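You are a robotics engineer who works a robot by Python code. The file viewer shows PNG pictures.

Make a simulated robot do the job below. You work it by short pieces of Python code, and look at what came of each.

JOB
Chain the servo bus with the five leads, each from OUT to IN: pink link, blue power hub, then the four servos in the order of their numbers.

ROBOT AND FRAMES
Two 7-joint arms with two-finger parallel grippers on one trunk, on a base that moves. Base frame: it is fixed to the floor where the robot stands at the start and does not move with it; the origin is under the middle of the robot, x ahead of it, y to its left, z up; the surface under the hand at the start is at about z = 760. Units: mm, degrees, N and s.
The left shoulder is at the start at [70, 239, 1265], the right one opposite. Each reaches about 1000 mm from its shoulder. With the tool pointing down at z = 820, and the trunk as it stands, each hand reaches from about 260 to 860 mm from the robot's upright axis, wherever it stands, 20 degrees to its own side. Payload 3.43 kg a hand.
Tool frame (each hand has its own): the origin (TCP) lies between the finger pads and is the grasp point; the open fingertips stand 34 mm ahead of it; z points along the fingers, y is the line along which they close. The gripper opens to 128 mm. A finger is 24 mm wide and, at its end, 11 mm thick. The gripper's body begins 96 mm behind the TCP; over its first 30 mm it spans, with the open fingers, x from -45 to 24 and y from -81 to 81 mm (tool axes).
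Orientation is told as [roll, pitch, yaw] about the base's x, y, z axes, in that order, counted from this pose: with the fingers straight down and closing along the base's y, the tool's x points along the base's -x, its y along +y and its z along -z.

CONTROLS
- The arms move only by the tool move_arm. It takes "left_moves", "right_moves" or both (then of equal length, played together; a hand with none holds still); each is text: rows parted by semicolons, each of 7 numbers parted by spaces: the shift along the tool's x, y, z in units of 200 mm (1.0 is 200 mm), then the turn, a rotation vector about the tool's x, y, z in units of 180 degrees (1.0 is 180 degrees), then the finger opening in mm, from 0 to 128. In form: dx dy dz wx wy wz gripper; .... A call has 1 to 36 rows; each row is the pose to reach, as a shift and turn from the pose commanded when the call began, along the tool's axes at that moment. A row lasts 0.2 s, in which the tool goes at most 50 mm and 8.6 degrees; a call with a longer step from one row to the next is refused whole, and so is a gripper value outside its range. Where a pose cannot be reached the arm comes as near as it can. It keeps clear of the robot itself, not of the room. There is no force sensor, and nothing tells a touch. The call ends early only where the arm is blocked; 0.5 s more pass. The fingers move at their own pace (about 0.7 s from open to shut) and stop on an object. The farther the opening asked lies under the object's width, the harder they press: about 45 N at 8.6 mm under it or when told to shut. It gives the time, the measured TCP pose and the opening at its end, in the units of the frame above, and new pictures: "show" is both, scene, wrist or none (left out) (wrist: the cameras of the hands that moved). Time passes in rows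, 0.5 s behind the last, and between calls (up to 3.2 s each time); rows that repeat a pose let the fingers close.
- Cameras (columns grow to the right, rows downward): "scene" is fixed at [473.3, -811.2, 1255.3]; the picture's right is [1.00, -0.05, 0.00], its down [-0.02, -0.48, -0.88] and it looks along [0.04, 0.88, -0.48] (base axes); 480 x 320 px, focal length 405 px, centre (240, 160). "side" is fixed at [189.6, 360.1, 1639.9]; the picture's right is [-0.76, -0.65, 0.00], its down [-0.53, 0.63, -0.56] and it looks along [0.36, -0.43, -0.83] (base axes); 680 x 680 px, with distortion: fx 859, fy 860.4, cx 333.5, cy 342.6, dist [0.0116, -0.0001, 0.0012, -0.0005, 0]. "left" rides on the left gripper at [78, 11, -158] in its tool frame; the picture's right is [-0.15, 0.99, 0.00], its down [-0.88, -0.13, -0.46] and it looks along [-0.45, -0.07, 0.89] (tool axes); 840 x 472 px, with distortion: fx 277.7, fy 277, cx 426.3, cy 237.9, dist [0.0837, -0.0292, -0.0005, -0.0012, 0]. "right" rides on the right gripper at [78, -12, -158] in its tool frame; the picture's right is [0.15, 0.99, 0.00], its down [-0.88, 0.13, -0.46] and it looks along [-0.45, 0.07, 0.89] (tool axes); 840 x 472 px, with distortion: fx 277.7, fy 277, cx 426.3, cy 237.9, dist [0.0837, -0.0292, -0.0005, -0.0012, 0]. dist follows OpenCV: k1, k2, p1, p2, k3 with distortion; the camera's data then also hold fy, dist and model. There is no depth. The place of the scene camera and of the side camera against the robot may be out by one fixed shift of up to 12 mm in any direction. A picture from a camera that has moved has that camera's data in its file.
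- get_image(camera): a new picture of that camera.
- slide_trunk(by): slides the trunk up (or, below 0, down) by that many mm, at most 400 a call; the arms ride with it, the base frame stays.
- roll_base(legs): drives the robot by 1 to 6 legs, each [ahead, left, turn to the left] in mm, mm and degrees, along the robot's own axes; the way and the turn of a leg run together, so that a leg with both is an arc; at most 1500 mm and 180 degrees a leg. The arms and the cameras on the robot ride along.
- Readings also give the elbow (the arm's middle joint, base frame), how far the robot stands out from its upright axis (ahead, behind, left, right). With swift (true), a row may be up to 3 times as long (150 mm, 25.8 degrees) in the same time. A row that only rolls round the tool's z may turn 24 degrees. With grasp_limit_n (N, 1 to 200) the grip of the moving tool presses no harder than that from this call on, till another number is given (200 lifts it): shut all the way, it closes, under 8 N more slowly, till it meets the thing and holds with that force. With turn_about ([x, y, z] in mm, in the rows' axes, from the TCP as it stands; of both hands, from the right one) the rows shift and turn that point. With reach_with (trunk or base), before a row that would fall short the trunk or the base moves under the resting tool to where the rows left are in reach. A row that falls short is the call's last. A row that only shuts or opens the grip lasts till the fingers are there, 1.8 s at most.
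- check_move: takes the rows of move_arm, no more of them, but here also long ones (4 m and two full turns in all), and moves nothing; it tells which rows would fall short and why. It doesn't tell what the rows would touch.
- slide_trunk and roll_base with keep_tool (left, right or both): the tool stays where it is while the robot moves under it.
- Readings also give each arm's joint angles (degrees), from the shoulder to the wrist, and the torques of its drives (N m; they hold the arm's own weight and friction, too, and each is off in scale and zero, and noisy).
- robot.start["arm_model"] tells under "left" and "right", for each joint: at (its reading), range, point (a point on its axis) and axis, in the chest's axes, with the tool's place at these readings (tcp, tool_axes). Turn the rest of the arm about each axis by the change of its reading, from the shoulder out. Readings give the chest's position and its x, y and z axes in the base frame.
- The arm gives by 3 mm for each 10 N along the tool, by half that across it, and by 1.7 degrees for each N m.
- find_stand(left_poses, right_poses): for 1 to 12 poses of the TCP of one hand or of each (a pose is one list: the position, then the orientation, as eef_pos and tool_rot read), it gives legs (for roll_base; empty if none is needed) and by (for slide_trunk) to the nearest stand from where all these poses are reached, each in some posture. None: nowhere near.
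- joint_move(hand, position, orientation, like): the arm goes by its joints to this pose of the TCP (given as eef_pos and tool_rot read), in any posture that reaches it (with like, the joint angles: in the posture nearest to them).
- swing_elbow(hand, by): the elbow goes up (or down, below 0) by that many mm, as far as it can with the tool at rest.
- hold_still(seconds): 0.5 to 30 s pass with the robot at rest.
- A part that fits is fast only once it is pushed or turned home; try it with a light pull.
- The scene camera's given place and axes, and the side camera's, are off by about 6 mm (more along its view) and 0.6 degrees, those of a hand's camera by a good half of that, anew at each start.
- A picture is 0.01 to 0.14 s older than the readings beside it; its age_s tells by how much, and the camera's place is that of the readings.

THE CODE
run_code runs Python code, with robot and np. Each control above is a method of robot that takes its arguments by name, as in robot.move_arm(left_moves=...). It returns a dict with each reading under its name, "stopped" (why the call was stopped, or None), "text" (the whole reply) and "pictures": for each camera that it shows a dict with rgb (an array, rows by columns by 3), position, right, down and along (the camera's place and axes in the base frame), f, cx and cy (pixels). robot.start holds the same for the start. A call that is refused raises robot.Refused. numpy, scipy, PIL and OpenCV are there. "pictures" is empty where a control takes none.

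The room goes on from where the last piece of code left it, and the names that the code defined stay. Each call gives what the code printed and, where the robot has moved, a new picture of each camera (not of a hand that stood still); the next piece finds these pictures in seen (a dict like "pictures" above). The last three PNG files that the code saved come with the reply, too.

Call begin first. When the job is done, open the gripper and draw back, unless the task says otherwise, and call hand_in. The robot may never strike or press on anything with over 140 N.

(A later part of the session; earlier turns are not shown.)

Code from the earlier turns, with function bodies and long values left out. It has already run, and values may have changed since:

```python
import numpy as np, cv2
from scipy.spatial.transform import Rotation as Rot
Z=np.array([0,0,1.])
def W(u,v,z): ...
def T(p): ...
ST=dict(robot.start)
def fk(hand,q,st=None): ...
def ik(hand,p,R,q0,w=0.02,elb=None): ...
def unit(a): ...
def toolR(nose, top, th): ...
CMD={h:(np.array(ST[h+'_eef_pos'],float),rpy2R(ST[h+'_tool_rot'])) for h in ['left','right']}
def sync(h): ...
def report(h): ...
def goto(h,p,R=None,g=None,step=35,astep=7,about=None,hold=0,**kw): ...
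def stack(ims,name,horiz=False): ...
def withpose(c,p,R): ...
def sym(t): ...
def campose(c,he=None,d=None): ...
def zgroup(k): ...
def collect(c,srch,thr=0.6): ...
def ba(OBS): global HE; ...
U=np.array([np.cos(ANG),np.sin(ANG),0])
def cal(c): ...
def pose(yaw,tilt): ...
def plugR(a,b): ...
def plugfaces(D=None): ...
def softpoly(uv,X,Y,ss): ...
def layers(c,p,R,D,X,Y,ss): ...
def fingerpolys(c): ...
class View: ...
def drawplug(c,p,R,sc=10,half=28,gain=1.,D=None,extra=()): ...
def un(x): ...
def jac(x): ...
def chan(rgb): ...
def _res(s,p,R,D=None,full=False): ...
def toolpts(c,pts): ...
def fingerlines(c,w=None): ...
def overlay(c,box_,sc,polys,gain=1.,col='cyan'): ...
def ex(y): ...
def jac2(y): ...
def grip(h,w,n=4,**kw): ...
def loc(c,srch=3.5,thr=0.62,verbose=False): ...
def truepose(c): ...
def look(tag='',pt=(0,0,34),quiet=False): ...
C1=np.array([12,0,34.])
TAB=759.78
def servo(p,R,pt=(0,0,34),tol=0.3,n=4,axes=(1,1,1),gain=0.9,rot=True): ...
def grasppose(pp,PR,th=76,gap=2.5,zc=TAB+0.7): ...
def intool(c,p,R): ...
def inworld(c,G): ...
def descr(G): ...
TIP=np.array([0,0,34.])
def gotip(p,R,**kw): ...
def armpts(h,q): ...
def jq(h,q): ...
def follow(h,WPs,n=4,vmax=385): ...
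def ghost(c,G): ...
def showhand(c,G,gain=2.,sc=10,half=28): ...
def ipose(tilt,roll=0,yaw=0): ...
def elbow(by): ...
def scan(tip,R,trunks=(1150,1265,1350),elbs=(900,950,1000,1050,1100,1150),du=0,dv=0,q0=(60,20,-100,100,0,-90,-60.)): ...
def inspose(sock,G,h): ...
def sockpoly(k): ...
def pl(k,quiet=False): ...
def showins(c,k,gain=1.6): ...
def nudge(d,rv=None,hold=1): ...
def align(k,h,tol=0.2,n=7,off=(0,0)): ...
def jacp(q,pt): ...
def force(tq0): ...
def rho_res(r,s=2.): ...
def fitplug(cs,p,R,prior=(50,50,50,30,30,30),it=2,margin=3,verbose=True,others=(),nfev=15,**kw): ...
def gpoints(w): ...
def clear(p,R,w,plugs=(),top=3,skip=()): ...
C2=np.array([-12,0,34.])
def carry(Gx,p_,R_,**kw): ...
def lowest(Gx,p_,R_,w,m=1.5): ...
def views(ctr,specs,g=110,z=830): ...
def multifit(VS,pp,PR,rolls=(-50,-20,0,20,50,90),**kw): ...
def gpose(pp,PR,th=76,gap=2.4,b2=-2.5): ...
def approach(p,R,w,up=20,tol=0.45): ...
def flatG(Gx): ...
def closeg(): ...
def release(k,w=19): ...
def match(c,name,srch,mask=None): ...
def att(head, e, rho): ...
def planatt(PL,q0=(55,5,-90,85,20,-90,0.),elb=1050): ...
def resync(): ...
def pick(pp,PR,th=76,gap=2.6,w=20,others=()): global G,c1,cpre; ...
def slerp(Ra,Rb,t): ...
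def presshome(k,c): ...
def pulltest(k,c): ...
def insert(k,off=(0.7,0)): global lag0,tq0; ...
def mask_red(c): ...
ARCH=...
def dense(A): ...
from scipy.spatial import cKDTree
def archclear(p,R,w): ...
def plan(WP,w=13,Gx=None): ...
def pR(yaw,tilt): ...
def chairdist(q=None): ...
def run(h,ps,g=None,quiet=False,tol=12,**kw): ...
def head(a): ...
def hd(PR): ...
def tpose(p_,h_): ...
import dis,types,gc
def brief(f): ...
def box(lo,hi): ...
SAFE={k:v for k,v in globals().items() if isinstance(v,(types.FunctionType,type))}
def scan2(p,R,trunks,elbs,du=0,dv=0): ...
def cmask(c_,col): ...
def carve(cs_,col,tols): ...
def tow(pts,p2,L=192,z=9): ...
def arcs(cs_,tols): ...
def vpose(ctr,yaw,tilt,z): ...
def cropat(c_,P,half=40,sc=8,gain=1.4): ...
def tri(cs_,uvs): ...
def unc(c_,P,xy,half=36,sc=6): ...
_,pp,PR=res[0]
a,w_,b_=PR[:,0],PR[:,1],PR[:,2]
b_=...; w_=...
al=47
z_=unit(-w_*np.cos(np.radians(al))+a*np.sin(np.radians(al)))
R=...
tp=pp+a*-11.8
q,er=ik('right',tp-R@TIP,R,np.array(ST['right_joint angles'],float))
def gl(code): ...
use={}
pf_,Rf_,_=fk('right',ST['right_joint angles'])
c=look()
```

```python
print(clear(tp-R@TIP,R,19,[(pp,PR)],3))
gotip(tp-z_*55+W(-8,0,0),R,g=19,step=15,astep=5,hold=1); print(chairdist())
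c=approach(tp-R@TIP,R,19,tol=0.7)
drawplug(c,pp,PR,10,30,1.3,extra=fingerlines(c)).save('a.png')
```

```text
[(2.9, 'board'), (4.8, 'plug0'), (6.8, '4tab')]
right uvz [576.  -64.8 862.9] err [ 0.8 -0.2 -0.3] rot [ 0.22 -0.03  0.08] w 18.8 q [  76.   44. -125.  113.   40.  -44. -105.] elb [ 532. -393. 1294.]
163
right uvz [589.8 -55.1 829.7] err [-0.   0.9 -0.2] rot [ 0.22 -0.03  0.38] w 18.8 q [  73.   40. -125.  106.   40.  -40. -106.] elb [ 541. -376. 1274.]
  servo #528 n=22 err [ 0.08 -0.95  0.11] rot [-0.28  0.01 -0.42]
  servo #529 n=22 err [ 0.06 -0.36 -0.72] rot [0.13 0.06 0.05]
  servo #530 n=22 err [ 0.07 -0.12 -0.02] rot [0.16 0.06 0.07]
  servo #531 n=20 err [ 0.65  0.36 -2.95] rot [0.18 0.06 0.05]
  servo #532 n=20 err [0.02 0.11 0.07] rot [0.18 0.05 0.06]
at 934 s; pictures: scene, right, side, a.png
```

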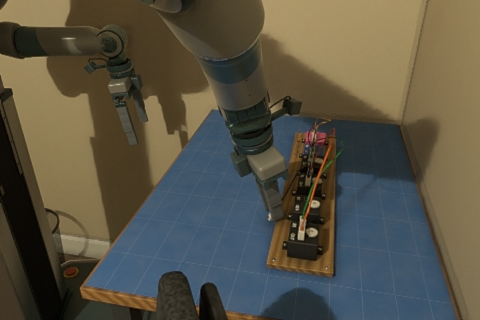

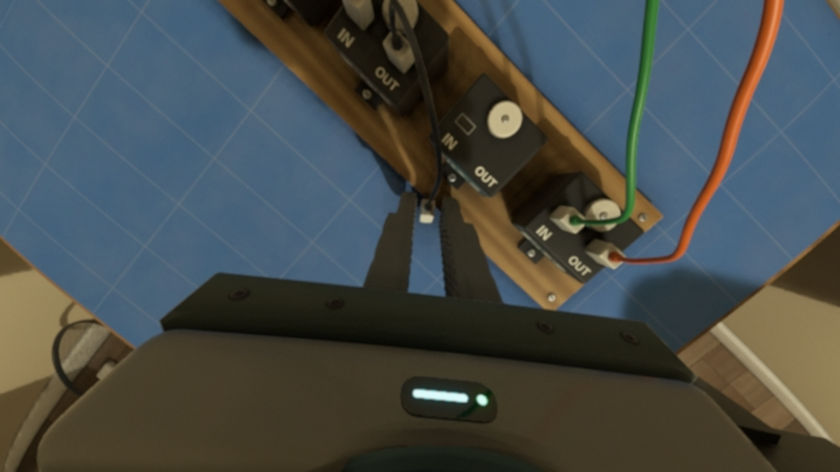

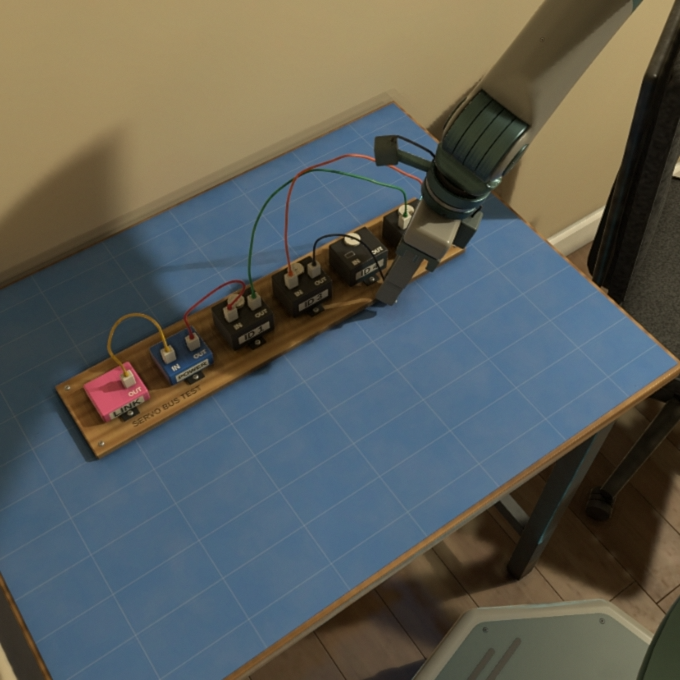

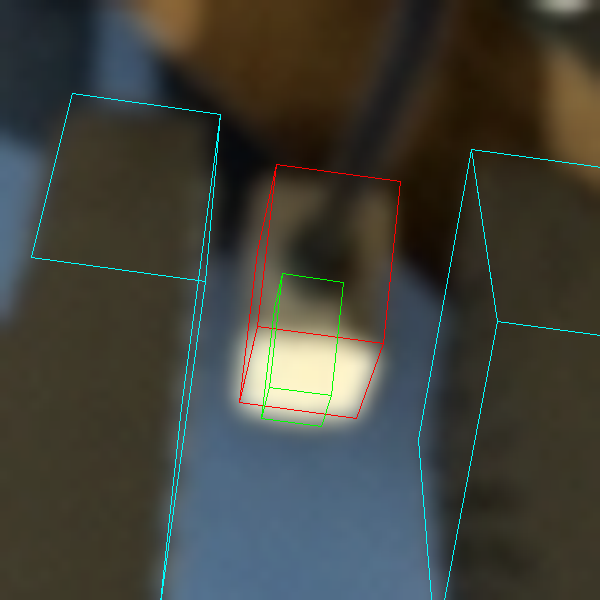

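```python
run('right',[CMD['right']]*8,[15,11,6,0,0,0,0,0],grasp_limit_n=14)
c=look(); Gt=intool(c,pp,PR); Gt=(Gt[0]*np.array([1,0,1]),Gt[1])
sg=np.sign(PR[:,2]@W(0.57,-0.81,0))
def pR2(h,e,roll):
    a_=W(np.cos(np.radians(h))*np.cos(np.radians(e)),np.sin(np.radians(h))*np.cos(np.radians(e)),np.sin(np.radians(e)))
    n_=unit(Z-a_*(a_@Z)); l_=np.cross(Z,W(np.cos(np.radians(h)),np.sin(np.radians(h)),0))
    return plugR(a_,sg*(n_*np.cos(np.radians(roll))+l_*np.sin(np.radians(roll))))
for rl in (90,100,103,110): print(rl,np.degrees(Rot.from_matrix(pR2(-156,-63.7,rl)@PR.T).magnitude()))
```

```text
right uvz [592.7 -52.1 812.1] err [-1.   0.1  1.3] rot [0.18 0.11 0.44] w 9.0 q [  71.   39. -124.  103.   40.  -40. -106.] elb [ 539. -362. 1261.]
#533 n=20 e=0.16 pt [599.73 -43.07 778.52] vs cmd [-0.46  1.03  0.09] rot [0.15 0.09 0.36] sd [0.04 0.04 0.06]
90 12.339460079731142
100 2.339785922156668
103 0.6620371812042768
110 7.660738326858501
at 936 s; pictures: scene, right, side
```

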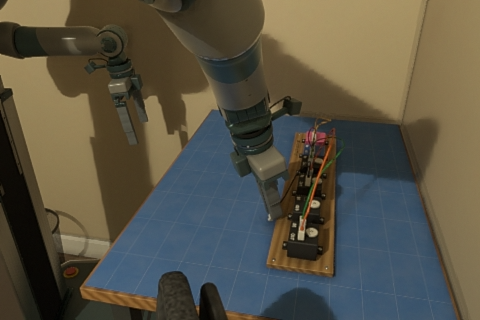

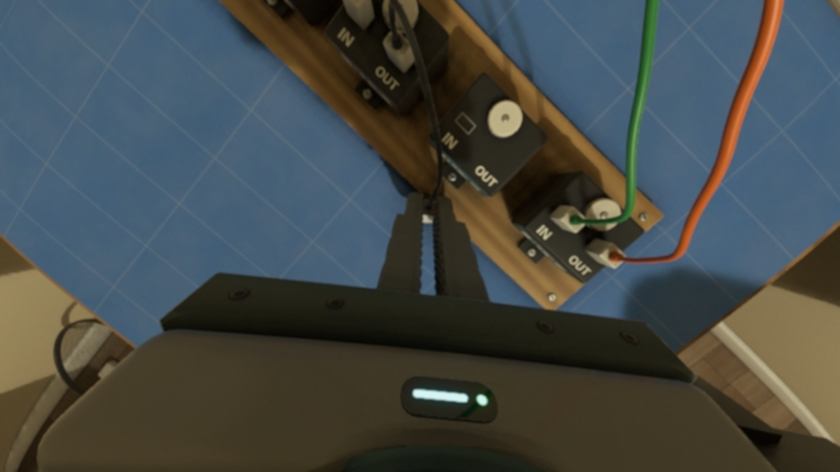

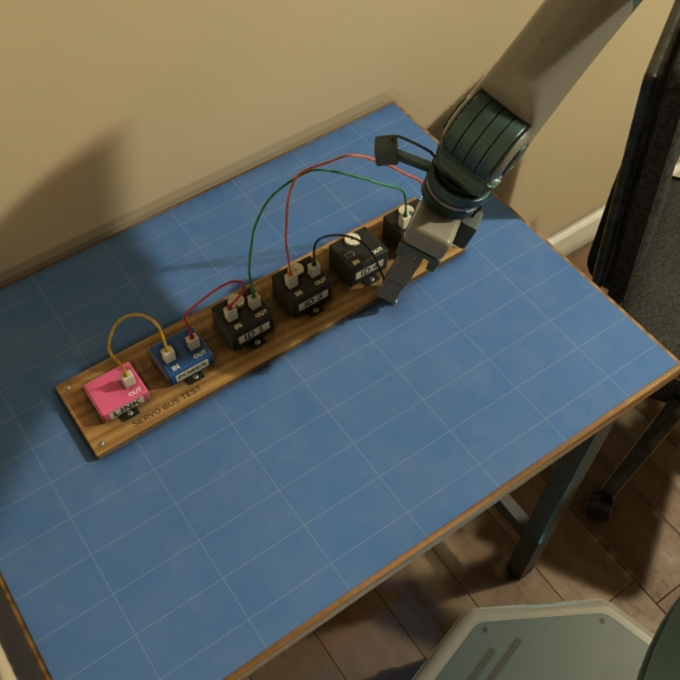

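```python
WP=[((591,-46,774),pR2(-156,-63.7,102.5)),((558,-17,774),pR2(-165,-52,80)),((531,40,773),pR2(-188,-38,62)),((542,95,773),pR2(-210,-32,52)),((540,67,770),pR2(-198,-38,47))]
plan(WP,10,Gt)
q=np.array(ST['right_joint angles'],float); okk=True
for P_,R_ in WP:
    Rt=R_@Gt[1].T; q,er=ik('right',W(*P_)-Rt@Gt[0],Rt,q); print(q.round(),round(er,2),T(fk('right',q)[2][3]).round(),chairdist(q),T(Rt[:,2]).round(2))
for P_,R_ in WP[:3]:
    carry(Gt,W(*P_),R_,step=8,astep=4)
c=look()
```

```text
(591, -46, 774) (10.8, 'board') arch 37.6
(558, -17, 774) (13.3, 'board') arch 43.9
(531, 40, 773) (13.6, 'table') arch 16.4
(542, 95, 773) (9.7, 'table') arch 3.8
(540, 67, 770) (8.9, 'table') arch 2.7
[  72.   39. -125.  103.   41.  -39. -106.] 0.0 [ 537. -364. 1265.] 149 [ 0.19  0.24 -0.95]
[  71.   25. -121.   98.   58.  -63.  -84.] 0.0 [ 559. -263. 1247.] 184 [ 0.1  -0.1  -0.99]
[  66.   12. -110.   71.   85.  -79.  -74.] 0.01 [ 543. -165. 1205.] 213 [-0.25 -0.29 -0.92]
[  61.    1. -102.   40.   98.  -88.  -71.] 0.01 [ 511.  -91. 1177.] 257 [-0.5  -0.19 -0.84]
[  62.    1. -107.   46.   93.  -89.  -69.] 0.0 [ 514.  -88. 1182.] 263 [-0.4  -0.36 -0.84]
right uvz [589.  -52.  817.1] err [0.  0.4 0.2] rot [0.08 0.06 0.35] w 9.0 q [  72.   39. -125.  104.   40.  -40. -106.] elb [ 540. -365. 1265.]
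right uvz [561.3 -12.2 818. ] err [ 0.3 -0.3  1. ] rot [ 0.23 -0.01  0.23] w 9.0 q [  71.   26. -120.  100.   57.  -64.  -83.] elb [ 560. -266. 1245.]
right uvz [548.2  48.  812.3] err [-0.2 -0.7  0.5] rot [ 0.11 -0.19  0.46] w 9.0 q [  66.   12. -110.   74.   85.  -79.  -72.] elb [ 546. -168. 1208.]
#534 n=15 e=0.12 pt [539.49  39.13 781.08] vs cmd [-0.35  0.18  0.68] rot [ 0.07 -0.1   0.39] sd [0.03 0.04 0.05]
at 943 s; pictures: scene, right, side
```

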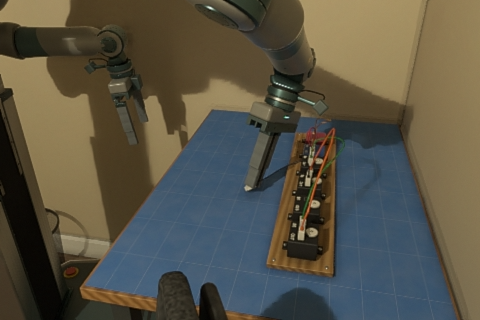

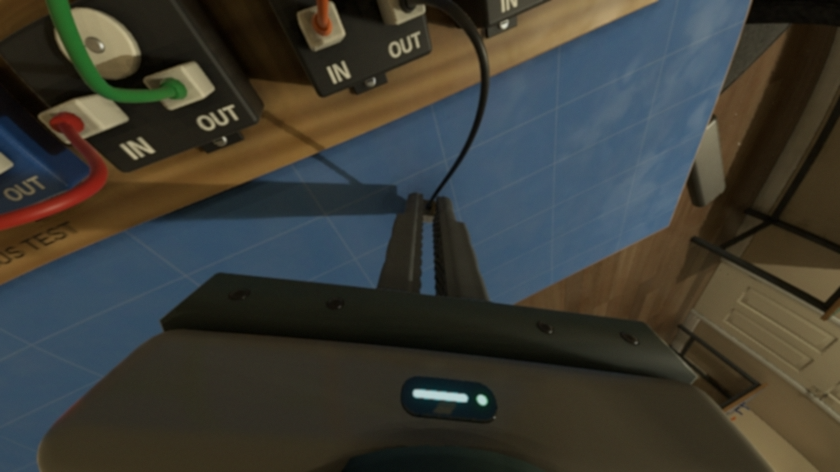

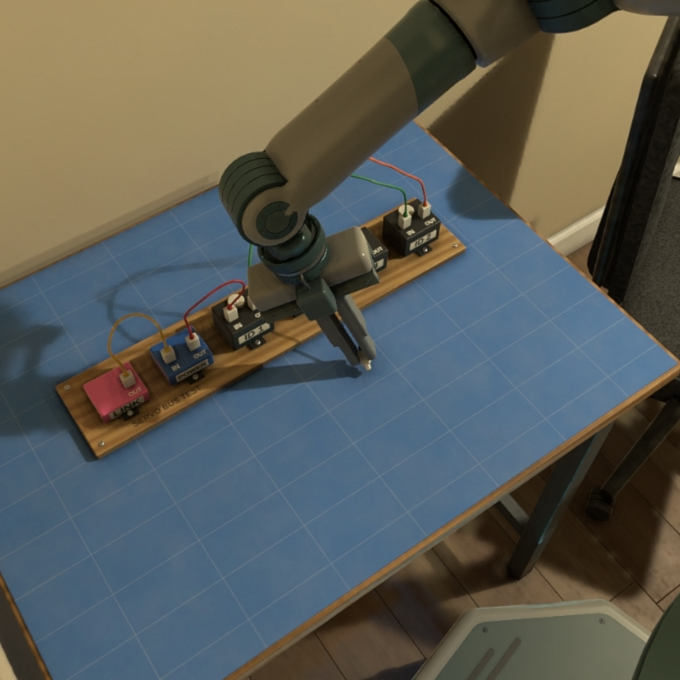

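```python
WP=[((535,65,773),pR2(-197,-50,62)),((546,95,773),pR2(-210,-52,58)),((545,64,770),pR2(-197,-52,52))]
plan(WP,10,Gt)
Rt=WP[-1][1]@Gt[1].T; pt_=W(*WP[-1][0])-Rt@Gt[0]; print(clear(pt_,Rt,26,top=2),archclear(pt_,Rt,26),archclear(pt_-Rt[:,2]*40+W(-15,0,0),Rt,26))
ok_=min(archclear(W(*P_)-(R_@Gt[1].T)@Gt[0],R_@Gt[1].T,26) for P_,R_ in WP); print(ok_)
if ok_>15:
    for P_,R_ in WP: carry(Gt,W(*P_),R_,step=8,astep=4,hold=1)
    run('right',[CMD['right']]*9,[8,11,13,15,18,21,24,26,26],quiet=True)
    c=look(); cropat(c,W(545,64,775),40,8).save('a.png')
```

```text
(535, 65, 773) (15.3, 'table') arch 19.9
(546, 95, 773) (15.5, 'table') arch 4.0
(545, 64, 770) (11.3, 'table') arch 1.1
[(8.2, 'table'), (24.3, 'board')] 9.3 31.3
6.0
at 943 s; pictures: none, as the robot has not moved
```

```python
def archeach(p,R,w):
    tr=cKDTree(T(gpoints(w)@R.T+p)); return [round(float(tr.query(dense(a_))[0].min())) for a_ in ARCH]
for P_,h_,e_,r_ in [((546,95,773),-210,-52,58),((535,90,773),-205,-55,70),((535,90,773),-200,-62,70),((532,85,773),-195,-55,70),((535,60,770),-190,-55,65),((538,60,770),-190,-60,60),((535,55,770),-190,-50,65)]:
    Rt=pR2(h_,e_,r_)@Gt[1].T; pt_=W(*P_)-Rt@Gt[0]; print(P_,h_,e_,r_,archeach(pt_,Rt,26),T(Rt[:,2]).round(2),clear(pt_,Rt,26,top=1))
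print(archeach(*CMD['right'],10))
```

```text
(546, 95, 773) -210 -52 58 [6, 65, 48] [-0.18 -0.31 -0.93] [(12.9, 'table')]
(535, 90, 773) -205 -55 70 [40, 89, 81] [-0.01 -0.26 -0.97] [(16.2, 'table')]
(535, 90, 773) -200 -62 70 [64, 107, 94] [ 0.13 -0.29 -0.95] [(16.4, 'table')]
(532, 85, 773) -195 -55 70 [59, 99, 92] [ 0.04 -0.25 -0.97] [(16.2, 'table')]
(535, 60, 770) -190 -55 65 [50, 85, 82] [ 0.03 -0.3  -0.95] [(12.0, 'table')]
(538, 60, 770) -190 -60 60 [48, 94, 82] [ 0.08 -0.36 -0.93] [(11.1, 'table')]
(535, 55, 770) -190 -50 65 [39, 67, 66] [-0.05 -0.28 -0.96] [(11.6, 'table')]
[16, 29, 26]
at 943 s; pictures: none, as the robot has not moved
```

```python
WP=[((533,50,773),pR2(-189,-52,65)),((535,92,773),pR2(-203,-56,68)),((538,60,769.5),pR2(-191,-56,62))]
plan(WP,10,Gt)
for P_,R_ in WP: carry(Gt,W(*P_),R_,step=8,astep=4,hold=1)
run('right',[CMD['right']]*9,[8,11,13,15,18,21,24,28,28],quiet=True)
c=look(); cropat(c,W(540,60,775),40,8).save('a.png')
```

```text
(533, 50, 773) (15.7, 'table') arch 26.6
(535, 92, 773) (17.0, 'table') arch 42.1
(538, 60, 769.5) (12.9, 'table') arch 40.8
right uvz [540.   57.9 814.9] err [-0.2 -1.1  0. ] rot [0.07 0.19 0.06] w 9.0 q [  68.   11. -115.   84.   72.  -77.  -55.] elb [ 555. -161. 1219.]
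right uvz [539.5  98.3 815.7] err [-1.1 -1.   0.3] rot [0.38 0.21 0.22] w 9.0 q [  67.    7. -113.   80.   71.  -78.  -43.] elb [ 544. -130. 1209.]
right uvz [542.  70. 812.] err [-1.3 -0.3  0.6] rot [-0.01 -0.04  0.24] w 9.0 q [  68.    8. -116.   82.   71.  -79.  -49.] elb [ 549. -136. 1214.]
#535 n=17 e=0.07 pt [543.93  60.33 779.32] vs cmd [-0.18  1.32  0.02] rot [-0.09  0.3   0.09] sd [0.03 0.04 0.05]
at 951 s; pictures: scene, right, side, a.png
```

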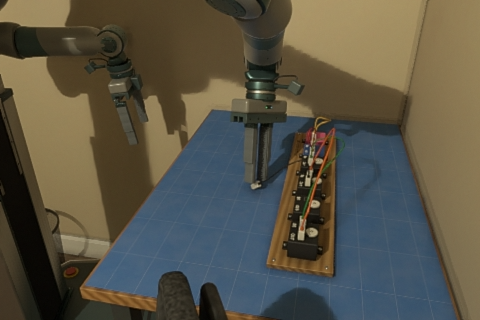

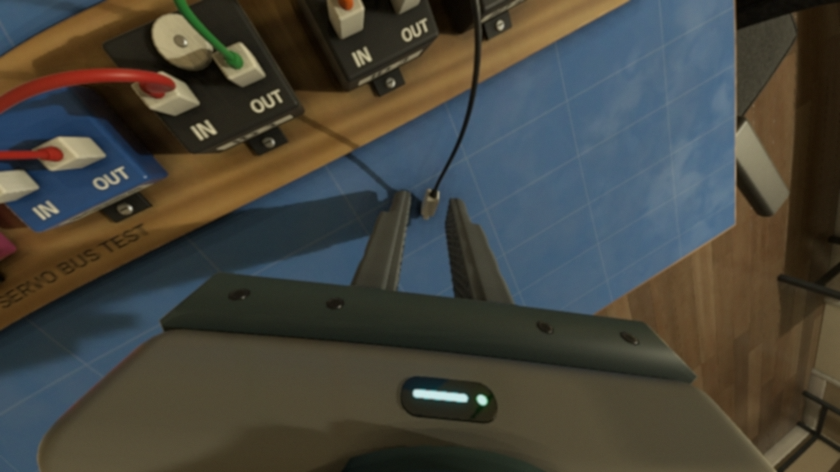

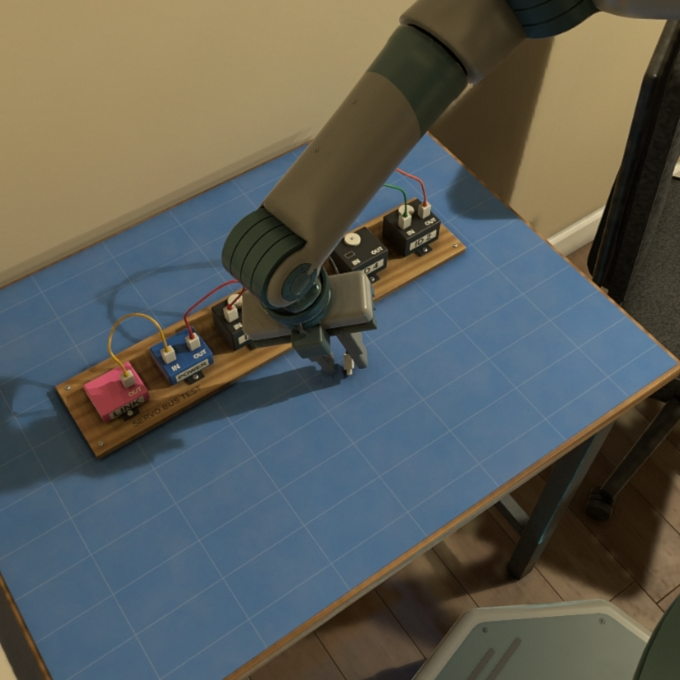

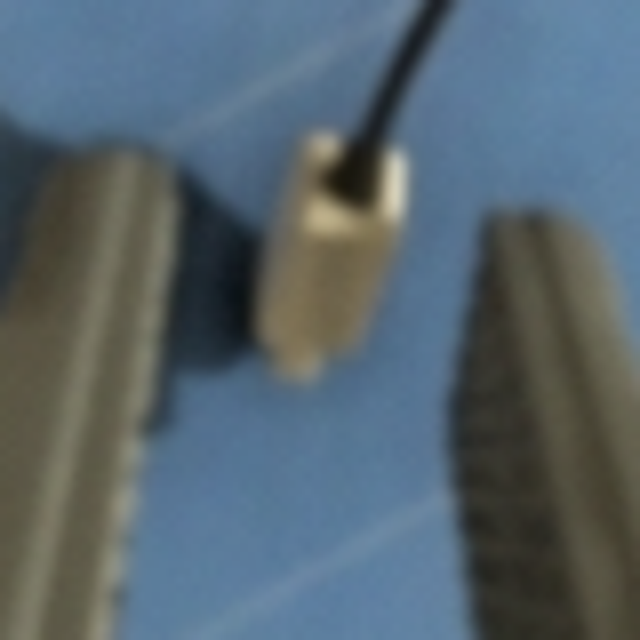

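```python
c0=c
goto('right',CMD['right'][0]+W(-15,3,40),g=40,step=8,hold=1,quiet=True)
ctr=W(542,60,770); VS=[]
for y_,t_,z_ in [(-45,20,835),(-10,12,840),(0,45,825),(40,32,830)]:
    tp,R=vpose(ctr,y_,t_,z_); print(archclear(tp-R@TIP,R,70)); gotip(tp,R,g=70,step=15,astep=5,hold=2,quiet=True); VS.append(look(quiet=True))
report('right')
stack([cropat(c_,ctr,36,6) for c_ in VS],'a.png',True)
```

```text
75.0
88.3
132.9
109.6
right uvz [504.6  35.  851.6] err [-0.3  1.6  0.2] rot [0.26 0.22 0.13] w 70.0 q [  67.   30. -126.  120.    8.  -63.  -82.] elb [ 542. -306. 1222.]
at 961 s; pictures: scene, right, side, a.png
```

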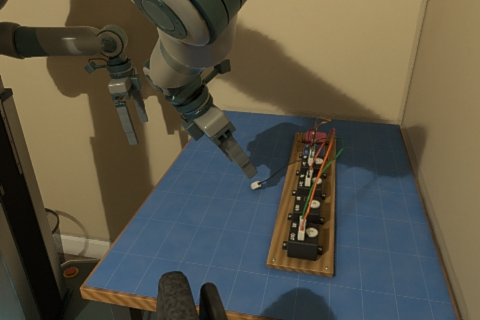

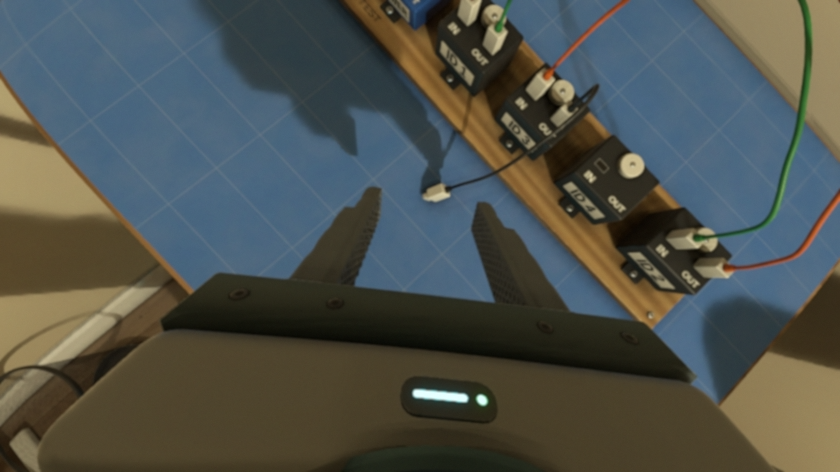

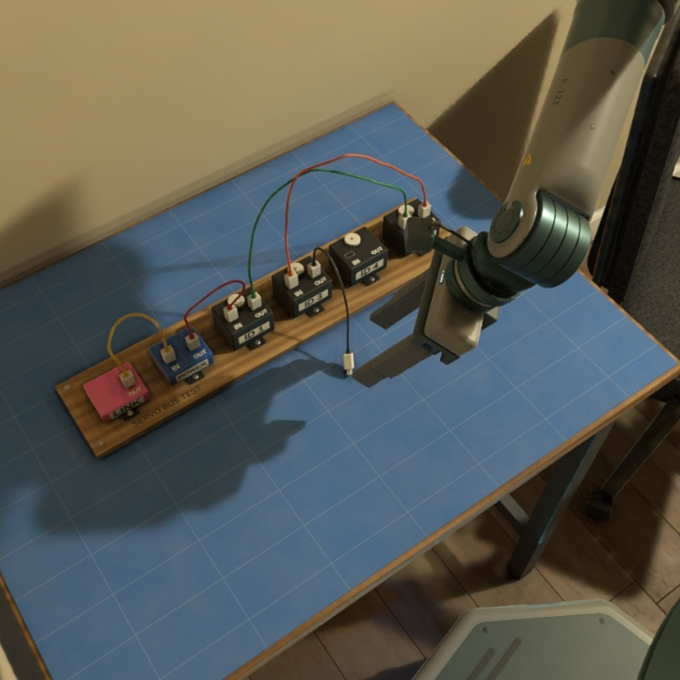

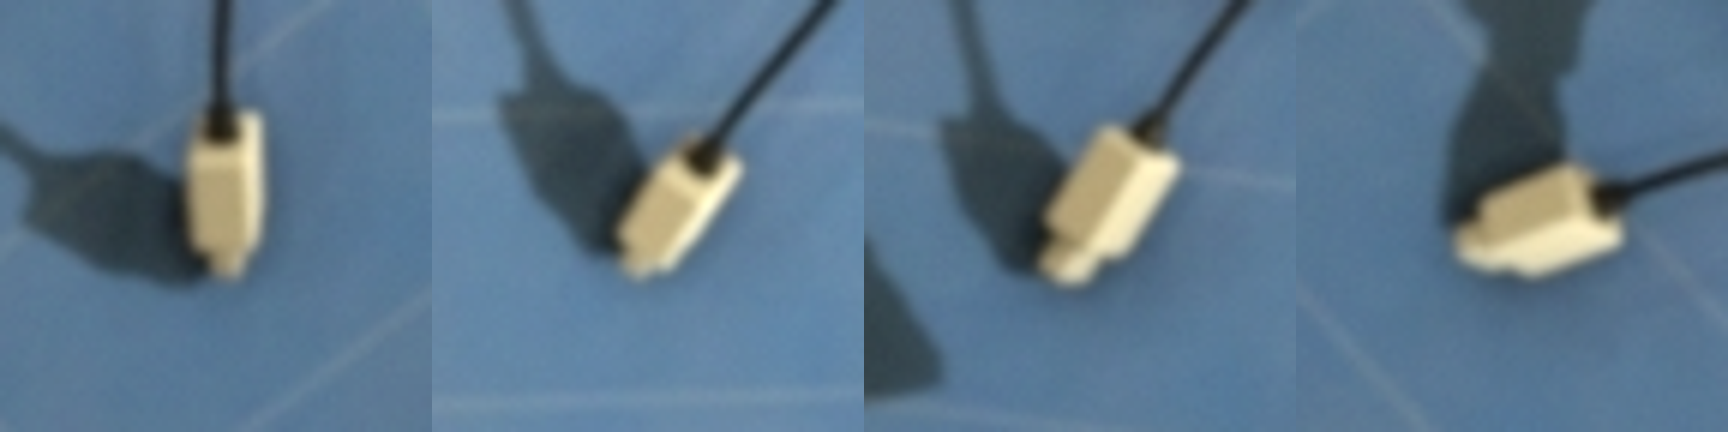

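```python
def fitfree(VS,ctr,nose_px,exit_px,rolls=(-75,-45,0,45,75)):
    N1,e1=tri(VS,[unc(c_,ctr,x) for c_,x in zip(VS,nose_px)]); E1,e2=tri(VS,[unc(c_,ctr,x) for c_,x in zip(VS,exit_px)])
    a1=unit(N1-E1); rs=multifit(VS,E1+a1*17.4,plugR(a1,unit(Z-a1*(a1@Z))),rolls=rolls,it=3,verbose=False)
    print([round(r_[0],2) for r_ in rs]); _,p1,R1=rs[0]; return describe(VS,p1,R1)
def describe(VS,p1,R1):
    a1=R1[:,0]; n1=unit(Z-a1*(a1@Z))
    if R1[:,2]@n1<0: R1=R1@np.diag([1.,-1,-1])
    l1=unit(np.cross(Z,a1)); allp=np.vstack([P for P,_ in sum(plugfaces(),[])])@R1.T+p1
    print(T(p1),'heading %.1f pitch %.1f roll %.1f lowest %.1f'%(hd(R1),np.degrees(np.arcsin(a1[2])),np.degrees(np.arctan2(R1[:,2]@l1,R1[:,2]@n1)),allp[:,2].min()-TAB))
    stack([drawplug(c_,p1,R1,9,24,1.2) for c_ in VS],'a.png',True); return p1,R1
pp,PR=fitfree(VS,ctr,[(226,272),(205,268),(198,275),(168,250)],[(220,128),(270,158),(280,140),(305,202)])
```

```text
[np.float64(1.76), np.float64(1.78), np.float64(2.49), np.float64(2.59), np.float64(2.83)]
[539.87  58.96 768.66] heading 150.2 pitch -41.9 roll 73.0 lowest -0.4
at 961 s; pictures: a.png
```

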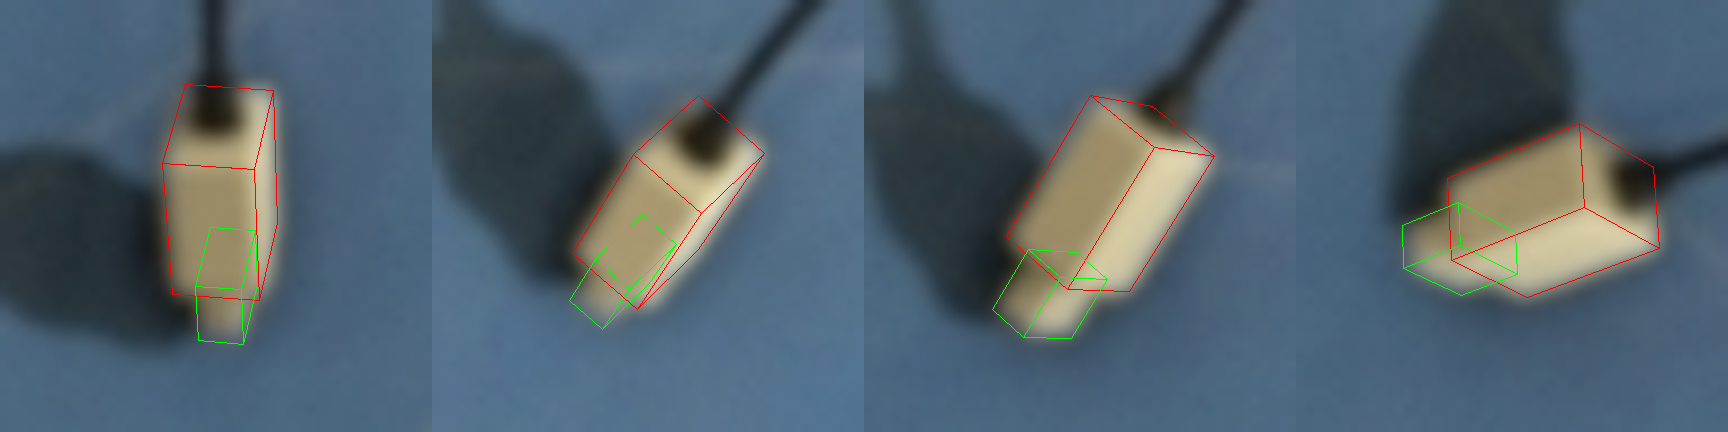

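```python
sg=1
print(np.degrees(Rot.from_matrix(pR2(150.2,-41.9,73)@PR.T).magnitude()))
for rl in (50,55,60):
    Pq=pR2(hd(PR),-41.9,rl)
    for th in (50,60):
        R=toolR(Pq[:,0],Pq[:,2],th)
        for gap in (4,6,8):
            p=pp+Pq@[-gap,0,-1.5]-R@C2
            print(rl,th,gap,clear(p,R,21,[(pp,PR)],2),archclear(p,R,21),'tip',((p+R@TIP-pp)@Pq).round(1))
print(C1,C2,TIP)
```

```text
0.03667769572121634
50 50 4 [(-1.4, 'table'), (2.7, 'plug0')] 57.1 tip [-13.2  -0.   -9.2]
50 50 6 [(-0.1, 'table'), (2.7, 'plug0')] 55.7 tip [-15.2   0.   -9.2]
50 50 8 [(1.2, 'table'), (2.7, 'plug0')] 54.5 tip [-17.2  -0.   -9.2]
50 60 4 [(-1.4, 'table'), (2.7, 'plug0')] 90.4 tip [-14.4   0.   -7.5]
50 60 6 [(-0.1, 'table'), (2.7, 'plug0')] 89.3 tip [-16.4   0.   -7.5]
50 60 8 [(1.2, 'table'), (2.7, 'plug0')] 88.2 tip [-18.4   0.   -7.5]
55 50 4 [(-2.2, 'table'), (2.9, 'plug0')] 55.1 tip [-13.2  -0.   -9.2]
55 50 6 [(-0.9, 'table'), (2.9, 'plug0')] 53.7 tip [-15.2  -0.   -9.2]
55 50 8 [(0.5, 'table'), (2.9, 'plug0')] 52.4 tip [-17.2  -0.   -9.2]
55 60 4 [(-2.2, 'table'), (2.9, 'plug0')] 87.4 tip [-14.4  -0.   -7.5]
55 60 6 [(-0.9, 'table'), (2.9, 'plug0')] 86.2 tip [-16.4  -0.   -7.5]
55 60 8 [(0.5, 'table'), (2.9, 'plug0')] 85.1 tip [-18.4   0.   -7.5]
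60 50 4 [(-2.9, 'table'), (3.1, 'plug0')] 52.9 tip [-13.2   0.   -9.2]
60 50 6 [(-1.5, 'table'), (3.1, 'plug0')] 51.5 tip [-15.2  -0.   -9.2]
60 50 8 [(-0.2, 'table'), (3.1, 'plug0')] 50.1 tip [-17.2   0.   -9.2]
60 60 4 [(-2.9, 'table'), (3.1, 'plug0')] 83.4 tip [-14.4   0.   -7.5]
60 60 6 [(-1.5, 'table'), (3.1, 'plug0')] 82.2 tip [-16.4   0.   -7.5]
60 60 8 [(-0.2, 'table'), (3.1, 'plug0')] 81.1 tip [-18.4   0.   -7.5]
[12.  0. 34.] [-12.   0.  34.] [ 0.  0. 34.]
at 961 s; pictures: none, as the robot has not moved
```

```python
Pq=pR2(hd(PR),-41.9,48); R=toolR(Pq[:,0],Pq[:,2],60); p=pp+Pq@[-8.5,0,-0.8]-R@C2
print(clear(p,R,21,[(pp,PR)],3),T(R[:,2]).round(2))
q,er=ik('right',p,R,np.array(ST['right_joint angles'],float)); print(q.round(),er,chairdist(q))
resync()
goto('right',p-R[:,2]*50+Z*15,R,g=21,step=15,astep=5,hold=1); print(chairdist())
c=approach(p+Z*0.3,R,21,tol=0.6)
drawplug(c,pp,PR,10,30,1.3,extra=fingerlines(c)).save('a.png')
```

```text
[(2.3, 'table'), (2.6, 'plug0'), (30.4, 'board')] [ 0.33  0.55 -0.77]
[  50.   40. -106.  105.    4.  -36.  -56.] 0.007042213713669275 70
right uvz [529.1   7.1 857.1] err [-0.2 -1.4 -0.1] rot [-0.15  0.05 -0.15] w 30.1 q [  54.   46. -109.  117.    4.  -41.  -55.] elb [ 479. -422. 1198.]
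99
right uvz [538.   24.3 820.4] err [-1.3 -0.8  0.9] rot [-0.06 -0.06 -0.02] w 21.7 q [  52.   42. -108.  110.    2.  -38.  -54.] elb [ 476. -396. 1172.]
  servo #541 n=19 err [ 0.4   0.9  -0.19] rot [0.08 0.01 0.07]
  servo #542 n=17 err [0.04 0.67 0.07] rot [0.09 0.01 0.09]
  servo #543 n=18 err [-0.11  0.57  0.03] rot [0.09 0.04 0.08]
  servo #544 n=18 err [ 0.38  1.24 -2.23] rot [0.07 0.01 0.07]
  servo #545 n=17 err [ 0.66  0.69 -0.45] rot [0.1  0.01 0.08]
  servo #546 n=17 err [ 0.08 -0.    0.36] rot [ 0.09 -0.02  0.08]
at 968 s; pictures: scene, right, side, a.png
```

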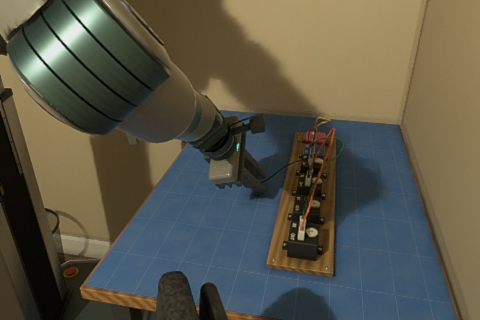

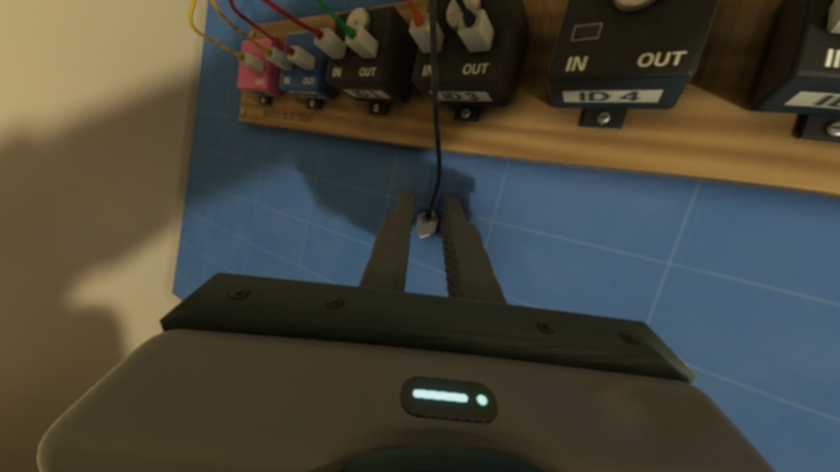

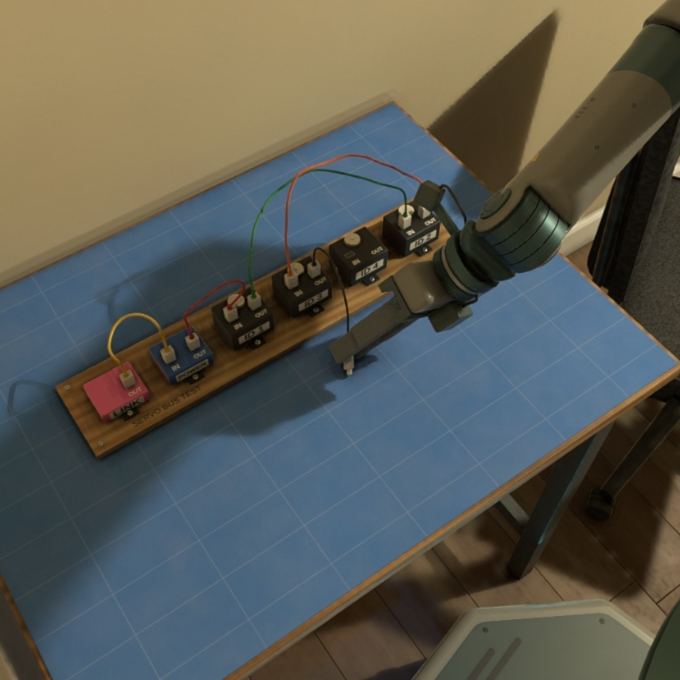

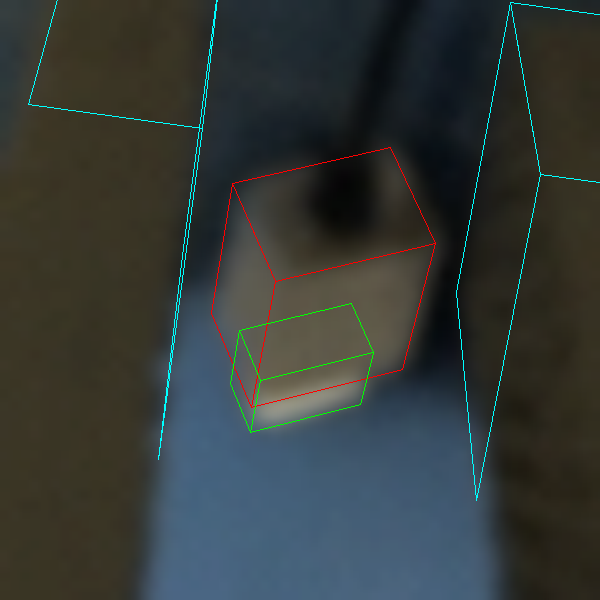

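```python
run('right',[CMD['right']]*9,[17,13,6,0,0,0,0,0,0],grasp_limit_n=8)
c=look(); Ga=intool(c,pp,Pq); Gj=intool(c,pp,PR)
stack([showhand(c,Ga,1.8),showhand(c,Gj,1.8)],'a.png',True)
```

```text
right uvz [544.5  36.  804.8] err [-1.6 -1.2  0.6] rot [-0.05  0.04 -0.02] w 15.1 q [  51.   40. -107.  106.    2.  -37.  -54.] elb [ 480. -381. 1161.]
#547 n=19 e=0.19 pt [556.71  55.17 777.73] vs cmd [-0.71 -0.76 -0.41] rot [-0.05  0.13 -0.08] sd [0.06 0.04 0.12]
at 971 s; pictures: scene, right, side, a.png
```

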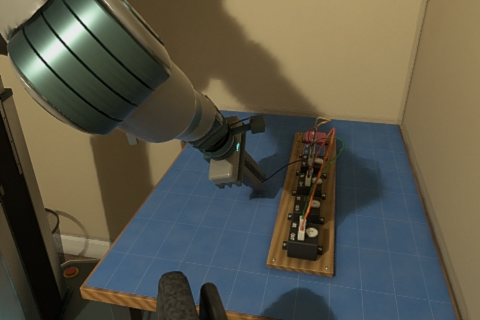

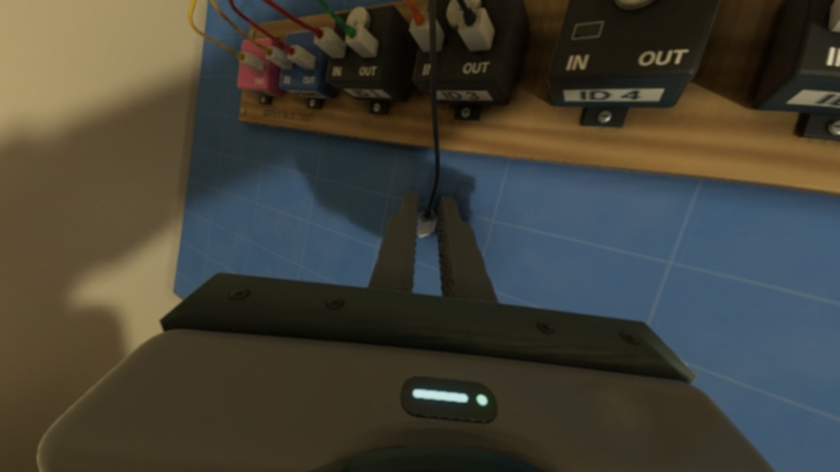

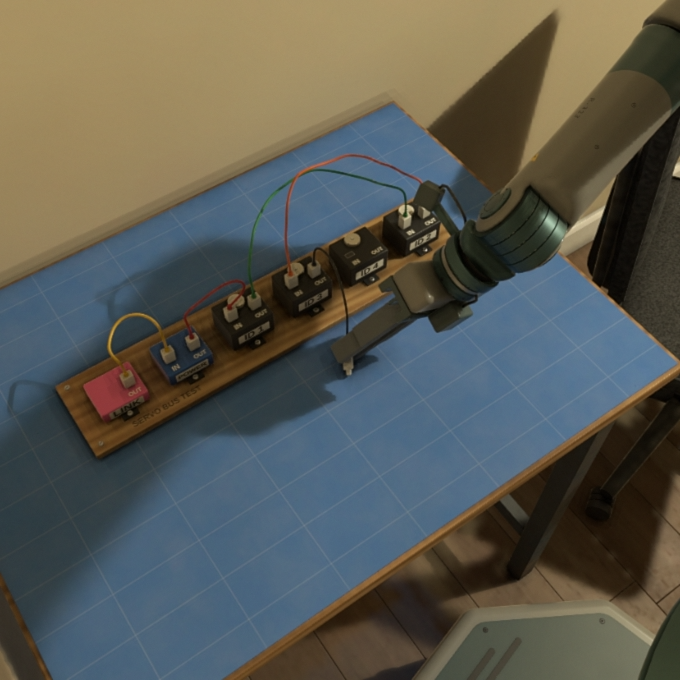

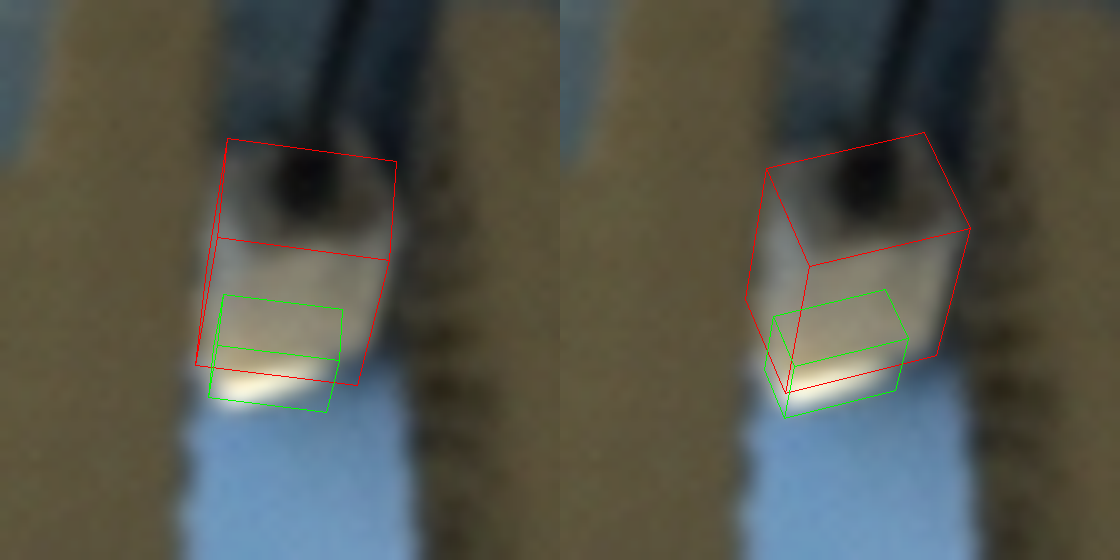

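```python
Gt=Gj
WP=[((539,57,774),pR2(-209,-42,70)),((537,35,775),pR2(-200,-48,40)),((537,15,774),pR2(-190,-50,12)),((537,5,773),pR2(-185,-50,-12)),((537,5,769),pR2(-185,-48,-5))]
plan(WP,16,Gt)
q=np.array(ST['right_joint angles'],float)
for P_,R_ in WP:
    Rt=R_@Gt[1].T; pt_=W(*P_)-Rt@Gt[0]; q,er=ik('right',pt_,Rt,q); print(q.round(),round(er,2),T(fk('right',q)[2][3]).round(),chairdist(q),T(Rt[:,2]).round(2),archeach(pt_,Rt,28),clear(pt_,Rt,28,top=2))
```

```text
(539, 57, 774) (9.4, 'table') arch 92.2
(537, 35, 775) (10.9, 'table') arch 94.1
(537, 15, 774) (17.1, 'table') arch 81.2
(537, 5, 773) (11.6, 'table') arch 39.9
(537, 5, 769) (8.3, 'table') arch 44.9
[  53.   39. -109.  106.    7.  -40.  -54.] 0.0 [ 486. -376. 1169.] 79 [ 0.33  0.52 -0.79] [107, 92, 102] [(6.2, 'table'), (32.2, 'board')]
[  59.   29. -110.  107.   28.  -69.  -55.] 0.0 [ 521. -299. 1180.] 107 [ 0.35  0.11 -0.93] [115, 93, 111] [(16.5, 'table'), (39.4, 'board')]
[  60.   19. -109.   97.   44.  -87.  -54.] 0.0 [ 529. -225. 1174.] 148 [ 0.28 -0.25 -0.93] [81, 94, 102] [(16.3, 'table'), (31.8, 'board')]
[  58.    9. -106.   80.   54. -100.  -53.] 0.0 [ 516. -157. 1158.] 191 [ 0.16 -0.54 -0.83] [40, 86, 64] [(9.2, 'table'), (26.6, 'board')]
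[  59.   13. -107.   86.   52.  -95.  -56.] 0.0 [ 521. -181. 1163.] 174 [ 0.18 -0.45 -0.87] [50, 85, 73] [(6.3, 'table'), (26.4, 'board')]
at 971 s; pictures: none, as the robot has not moved
```

```python
for P_,R_ in WP: carry(Gt,W(*P_),R_,step=6,astep=4,hold=1,quiet=True)
report('right')
run('right',[CMD['right']]*9,[12,15,17,19,21,24,26,28,28],quiet=True)
c0=look(); cropat(c0,W(540,5,775),40,8).save('b.png')
goto('right',CMD['right'][0]-CMD['right'][1][:,2]*30+W(-25,0,8),g=36,step=8,hold=1,quiet=True,grasp_limit_n=200)
ctr=W(541,5,770); VS=[]
for y_,t_,z_ in [(-40,22,835),(-5,12,840),(0,45,825),(40,32,830)]:
    tp,R=vpose(ctr,y_,t_,z_); gotip(tp,R,g=70,step=15,astep=5,hold=2,quiet=True); VS.append(look(quiet=True))
report('right'); print(chairdist())
stack([cropat(c_,ctr,36,6) for c_ in VS],'a.png',True)
```

```text
right uvz [546.2  12.6 807.9] err [-0.9 -3.2 -0.5] rot [-0.29  0.01  0.03] w 15.1 q [  59.   13. -108.   87.   53.  -95.  -54.] elb [ 527. -180. 1166.]
#548 n=17 e=0.13 pt [552.76  -1.66 778.74] vs cmd [-0.53 -2.11  0.01] rot [-0.29 -0.28 -0.14] sd [0.03 0.04 0.06]
right uvz [502.4 -22.8 851.2] err [-1.5 -1.2 -0.2] rot [-0.19 -0.03 -0.19] w 70.1 q [  65.   39. -126.  123.    4.  -62.  -85.] elb [ 520. -369. 1224.]
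131
at 990 s; pictures: scene, right, side, b.png, a.png
```

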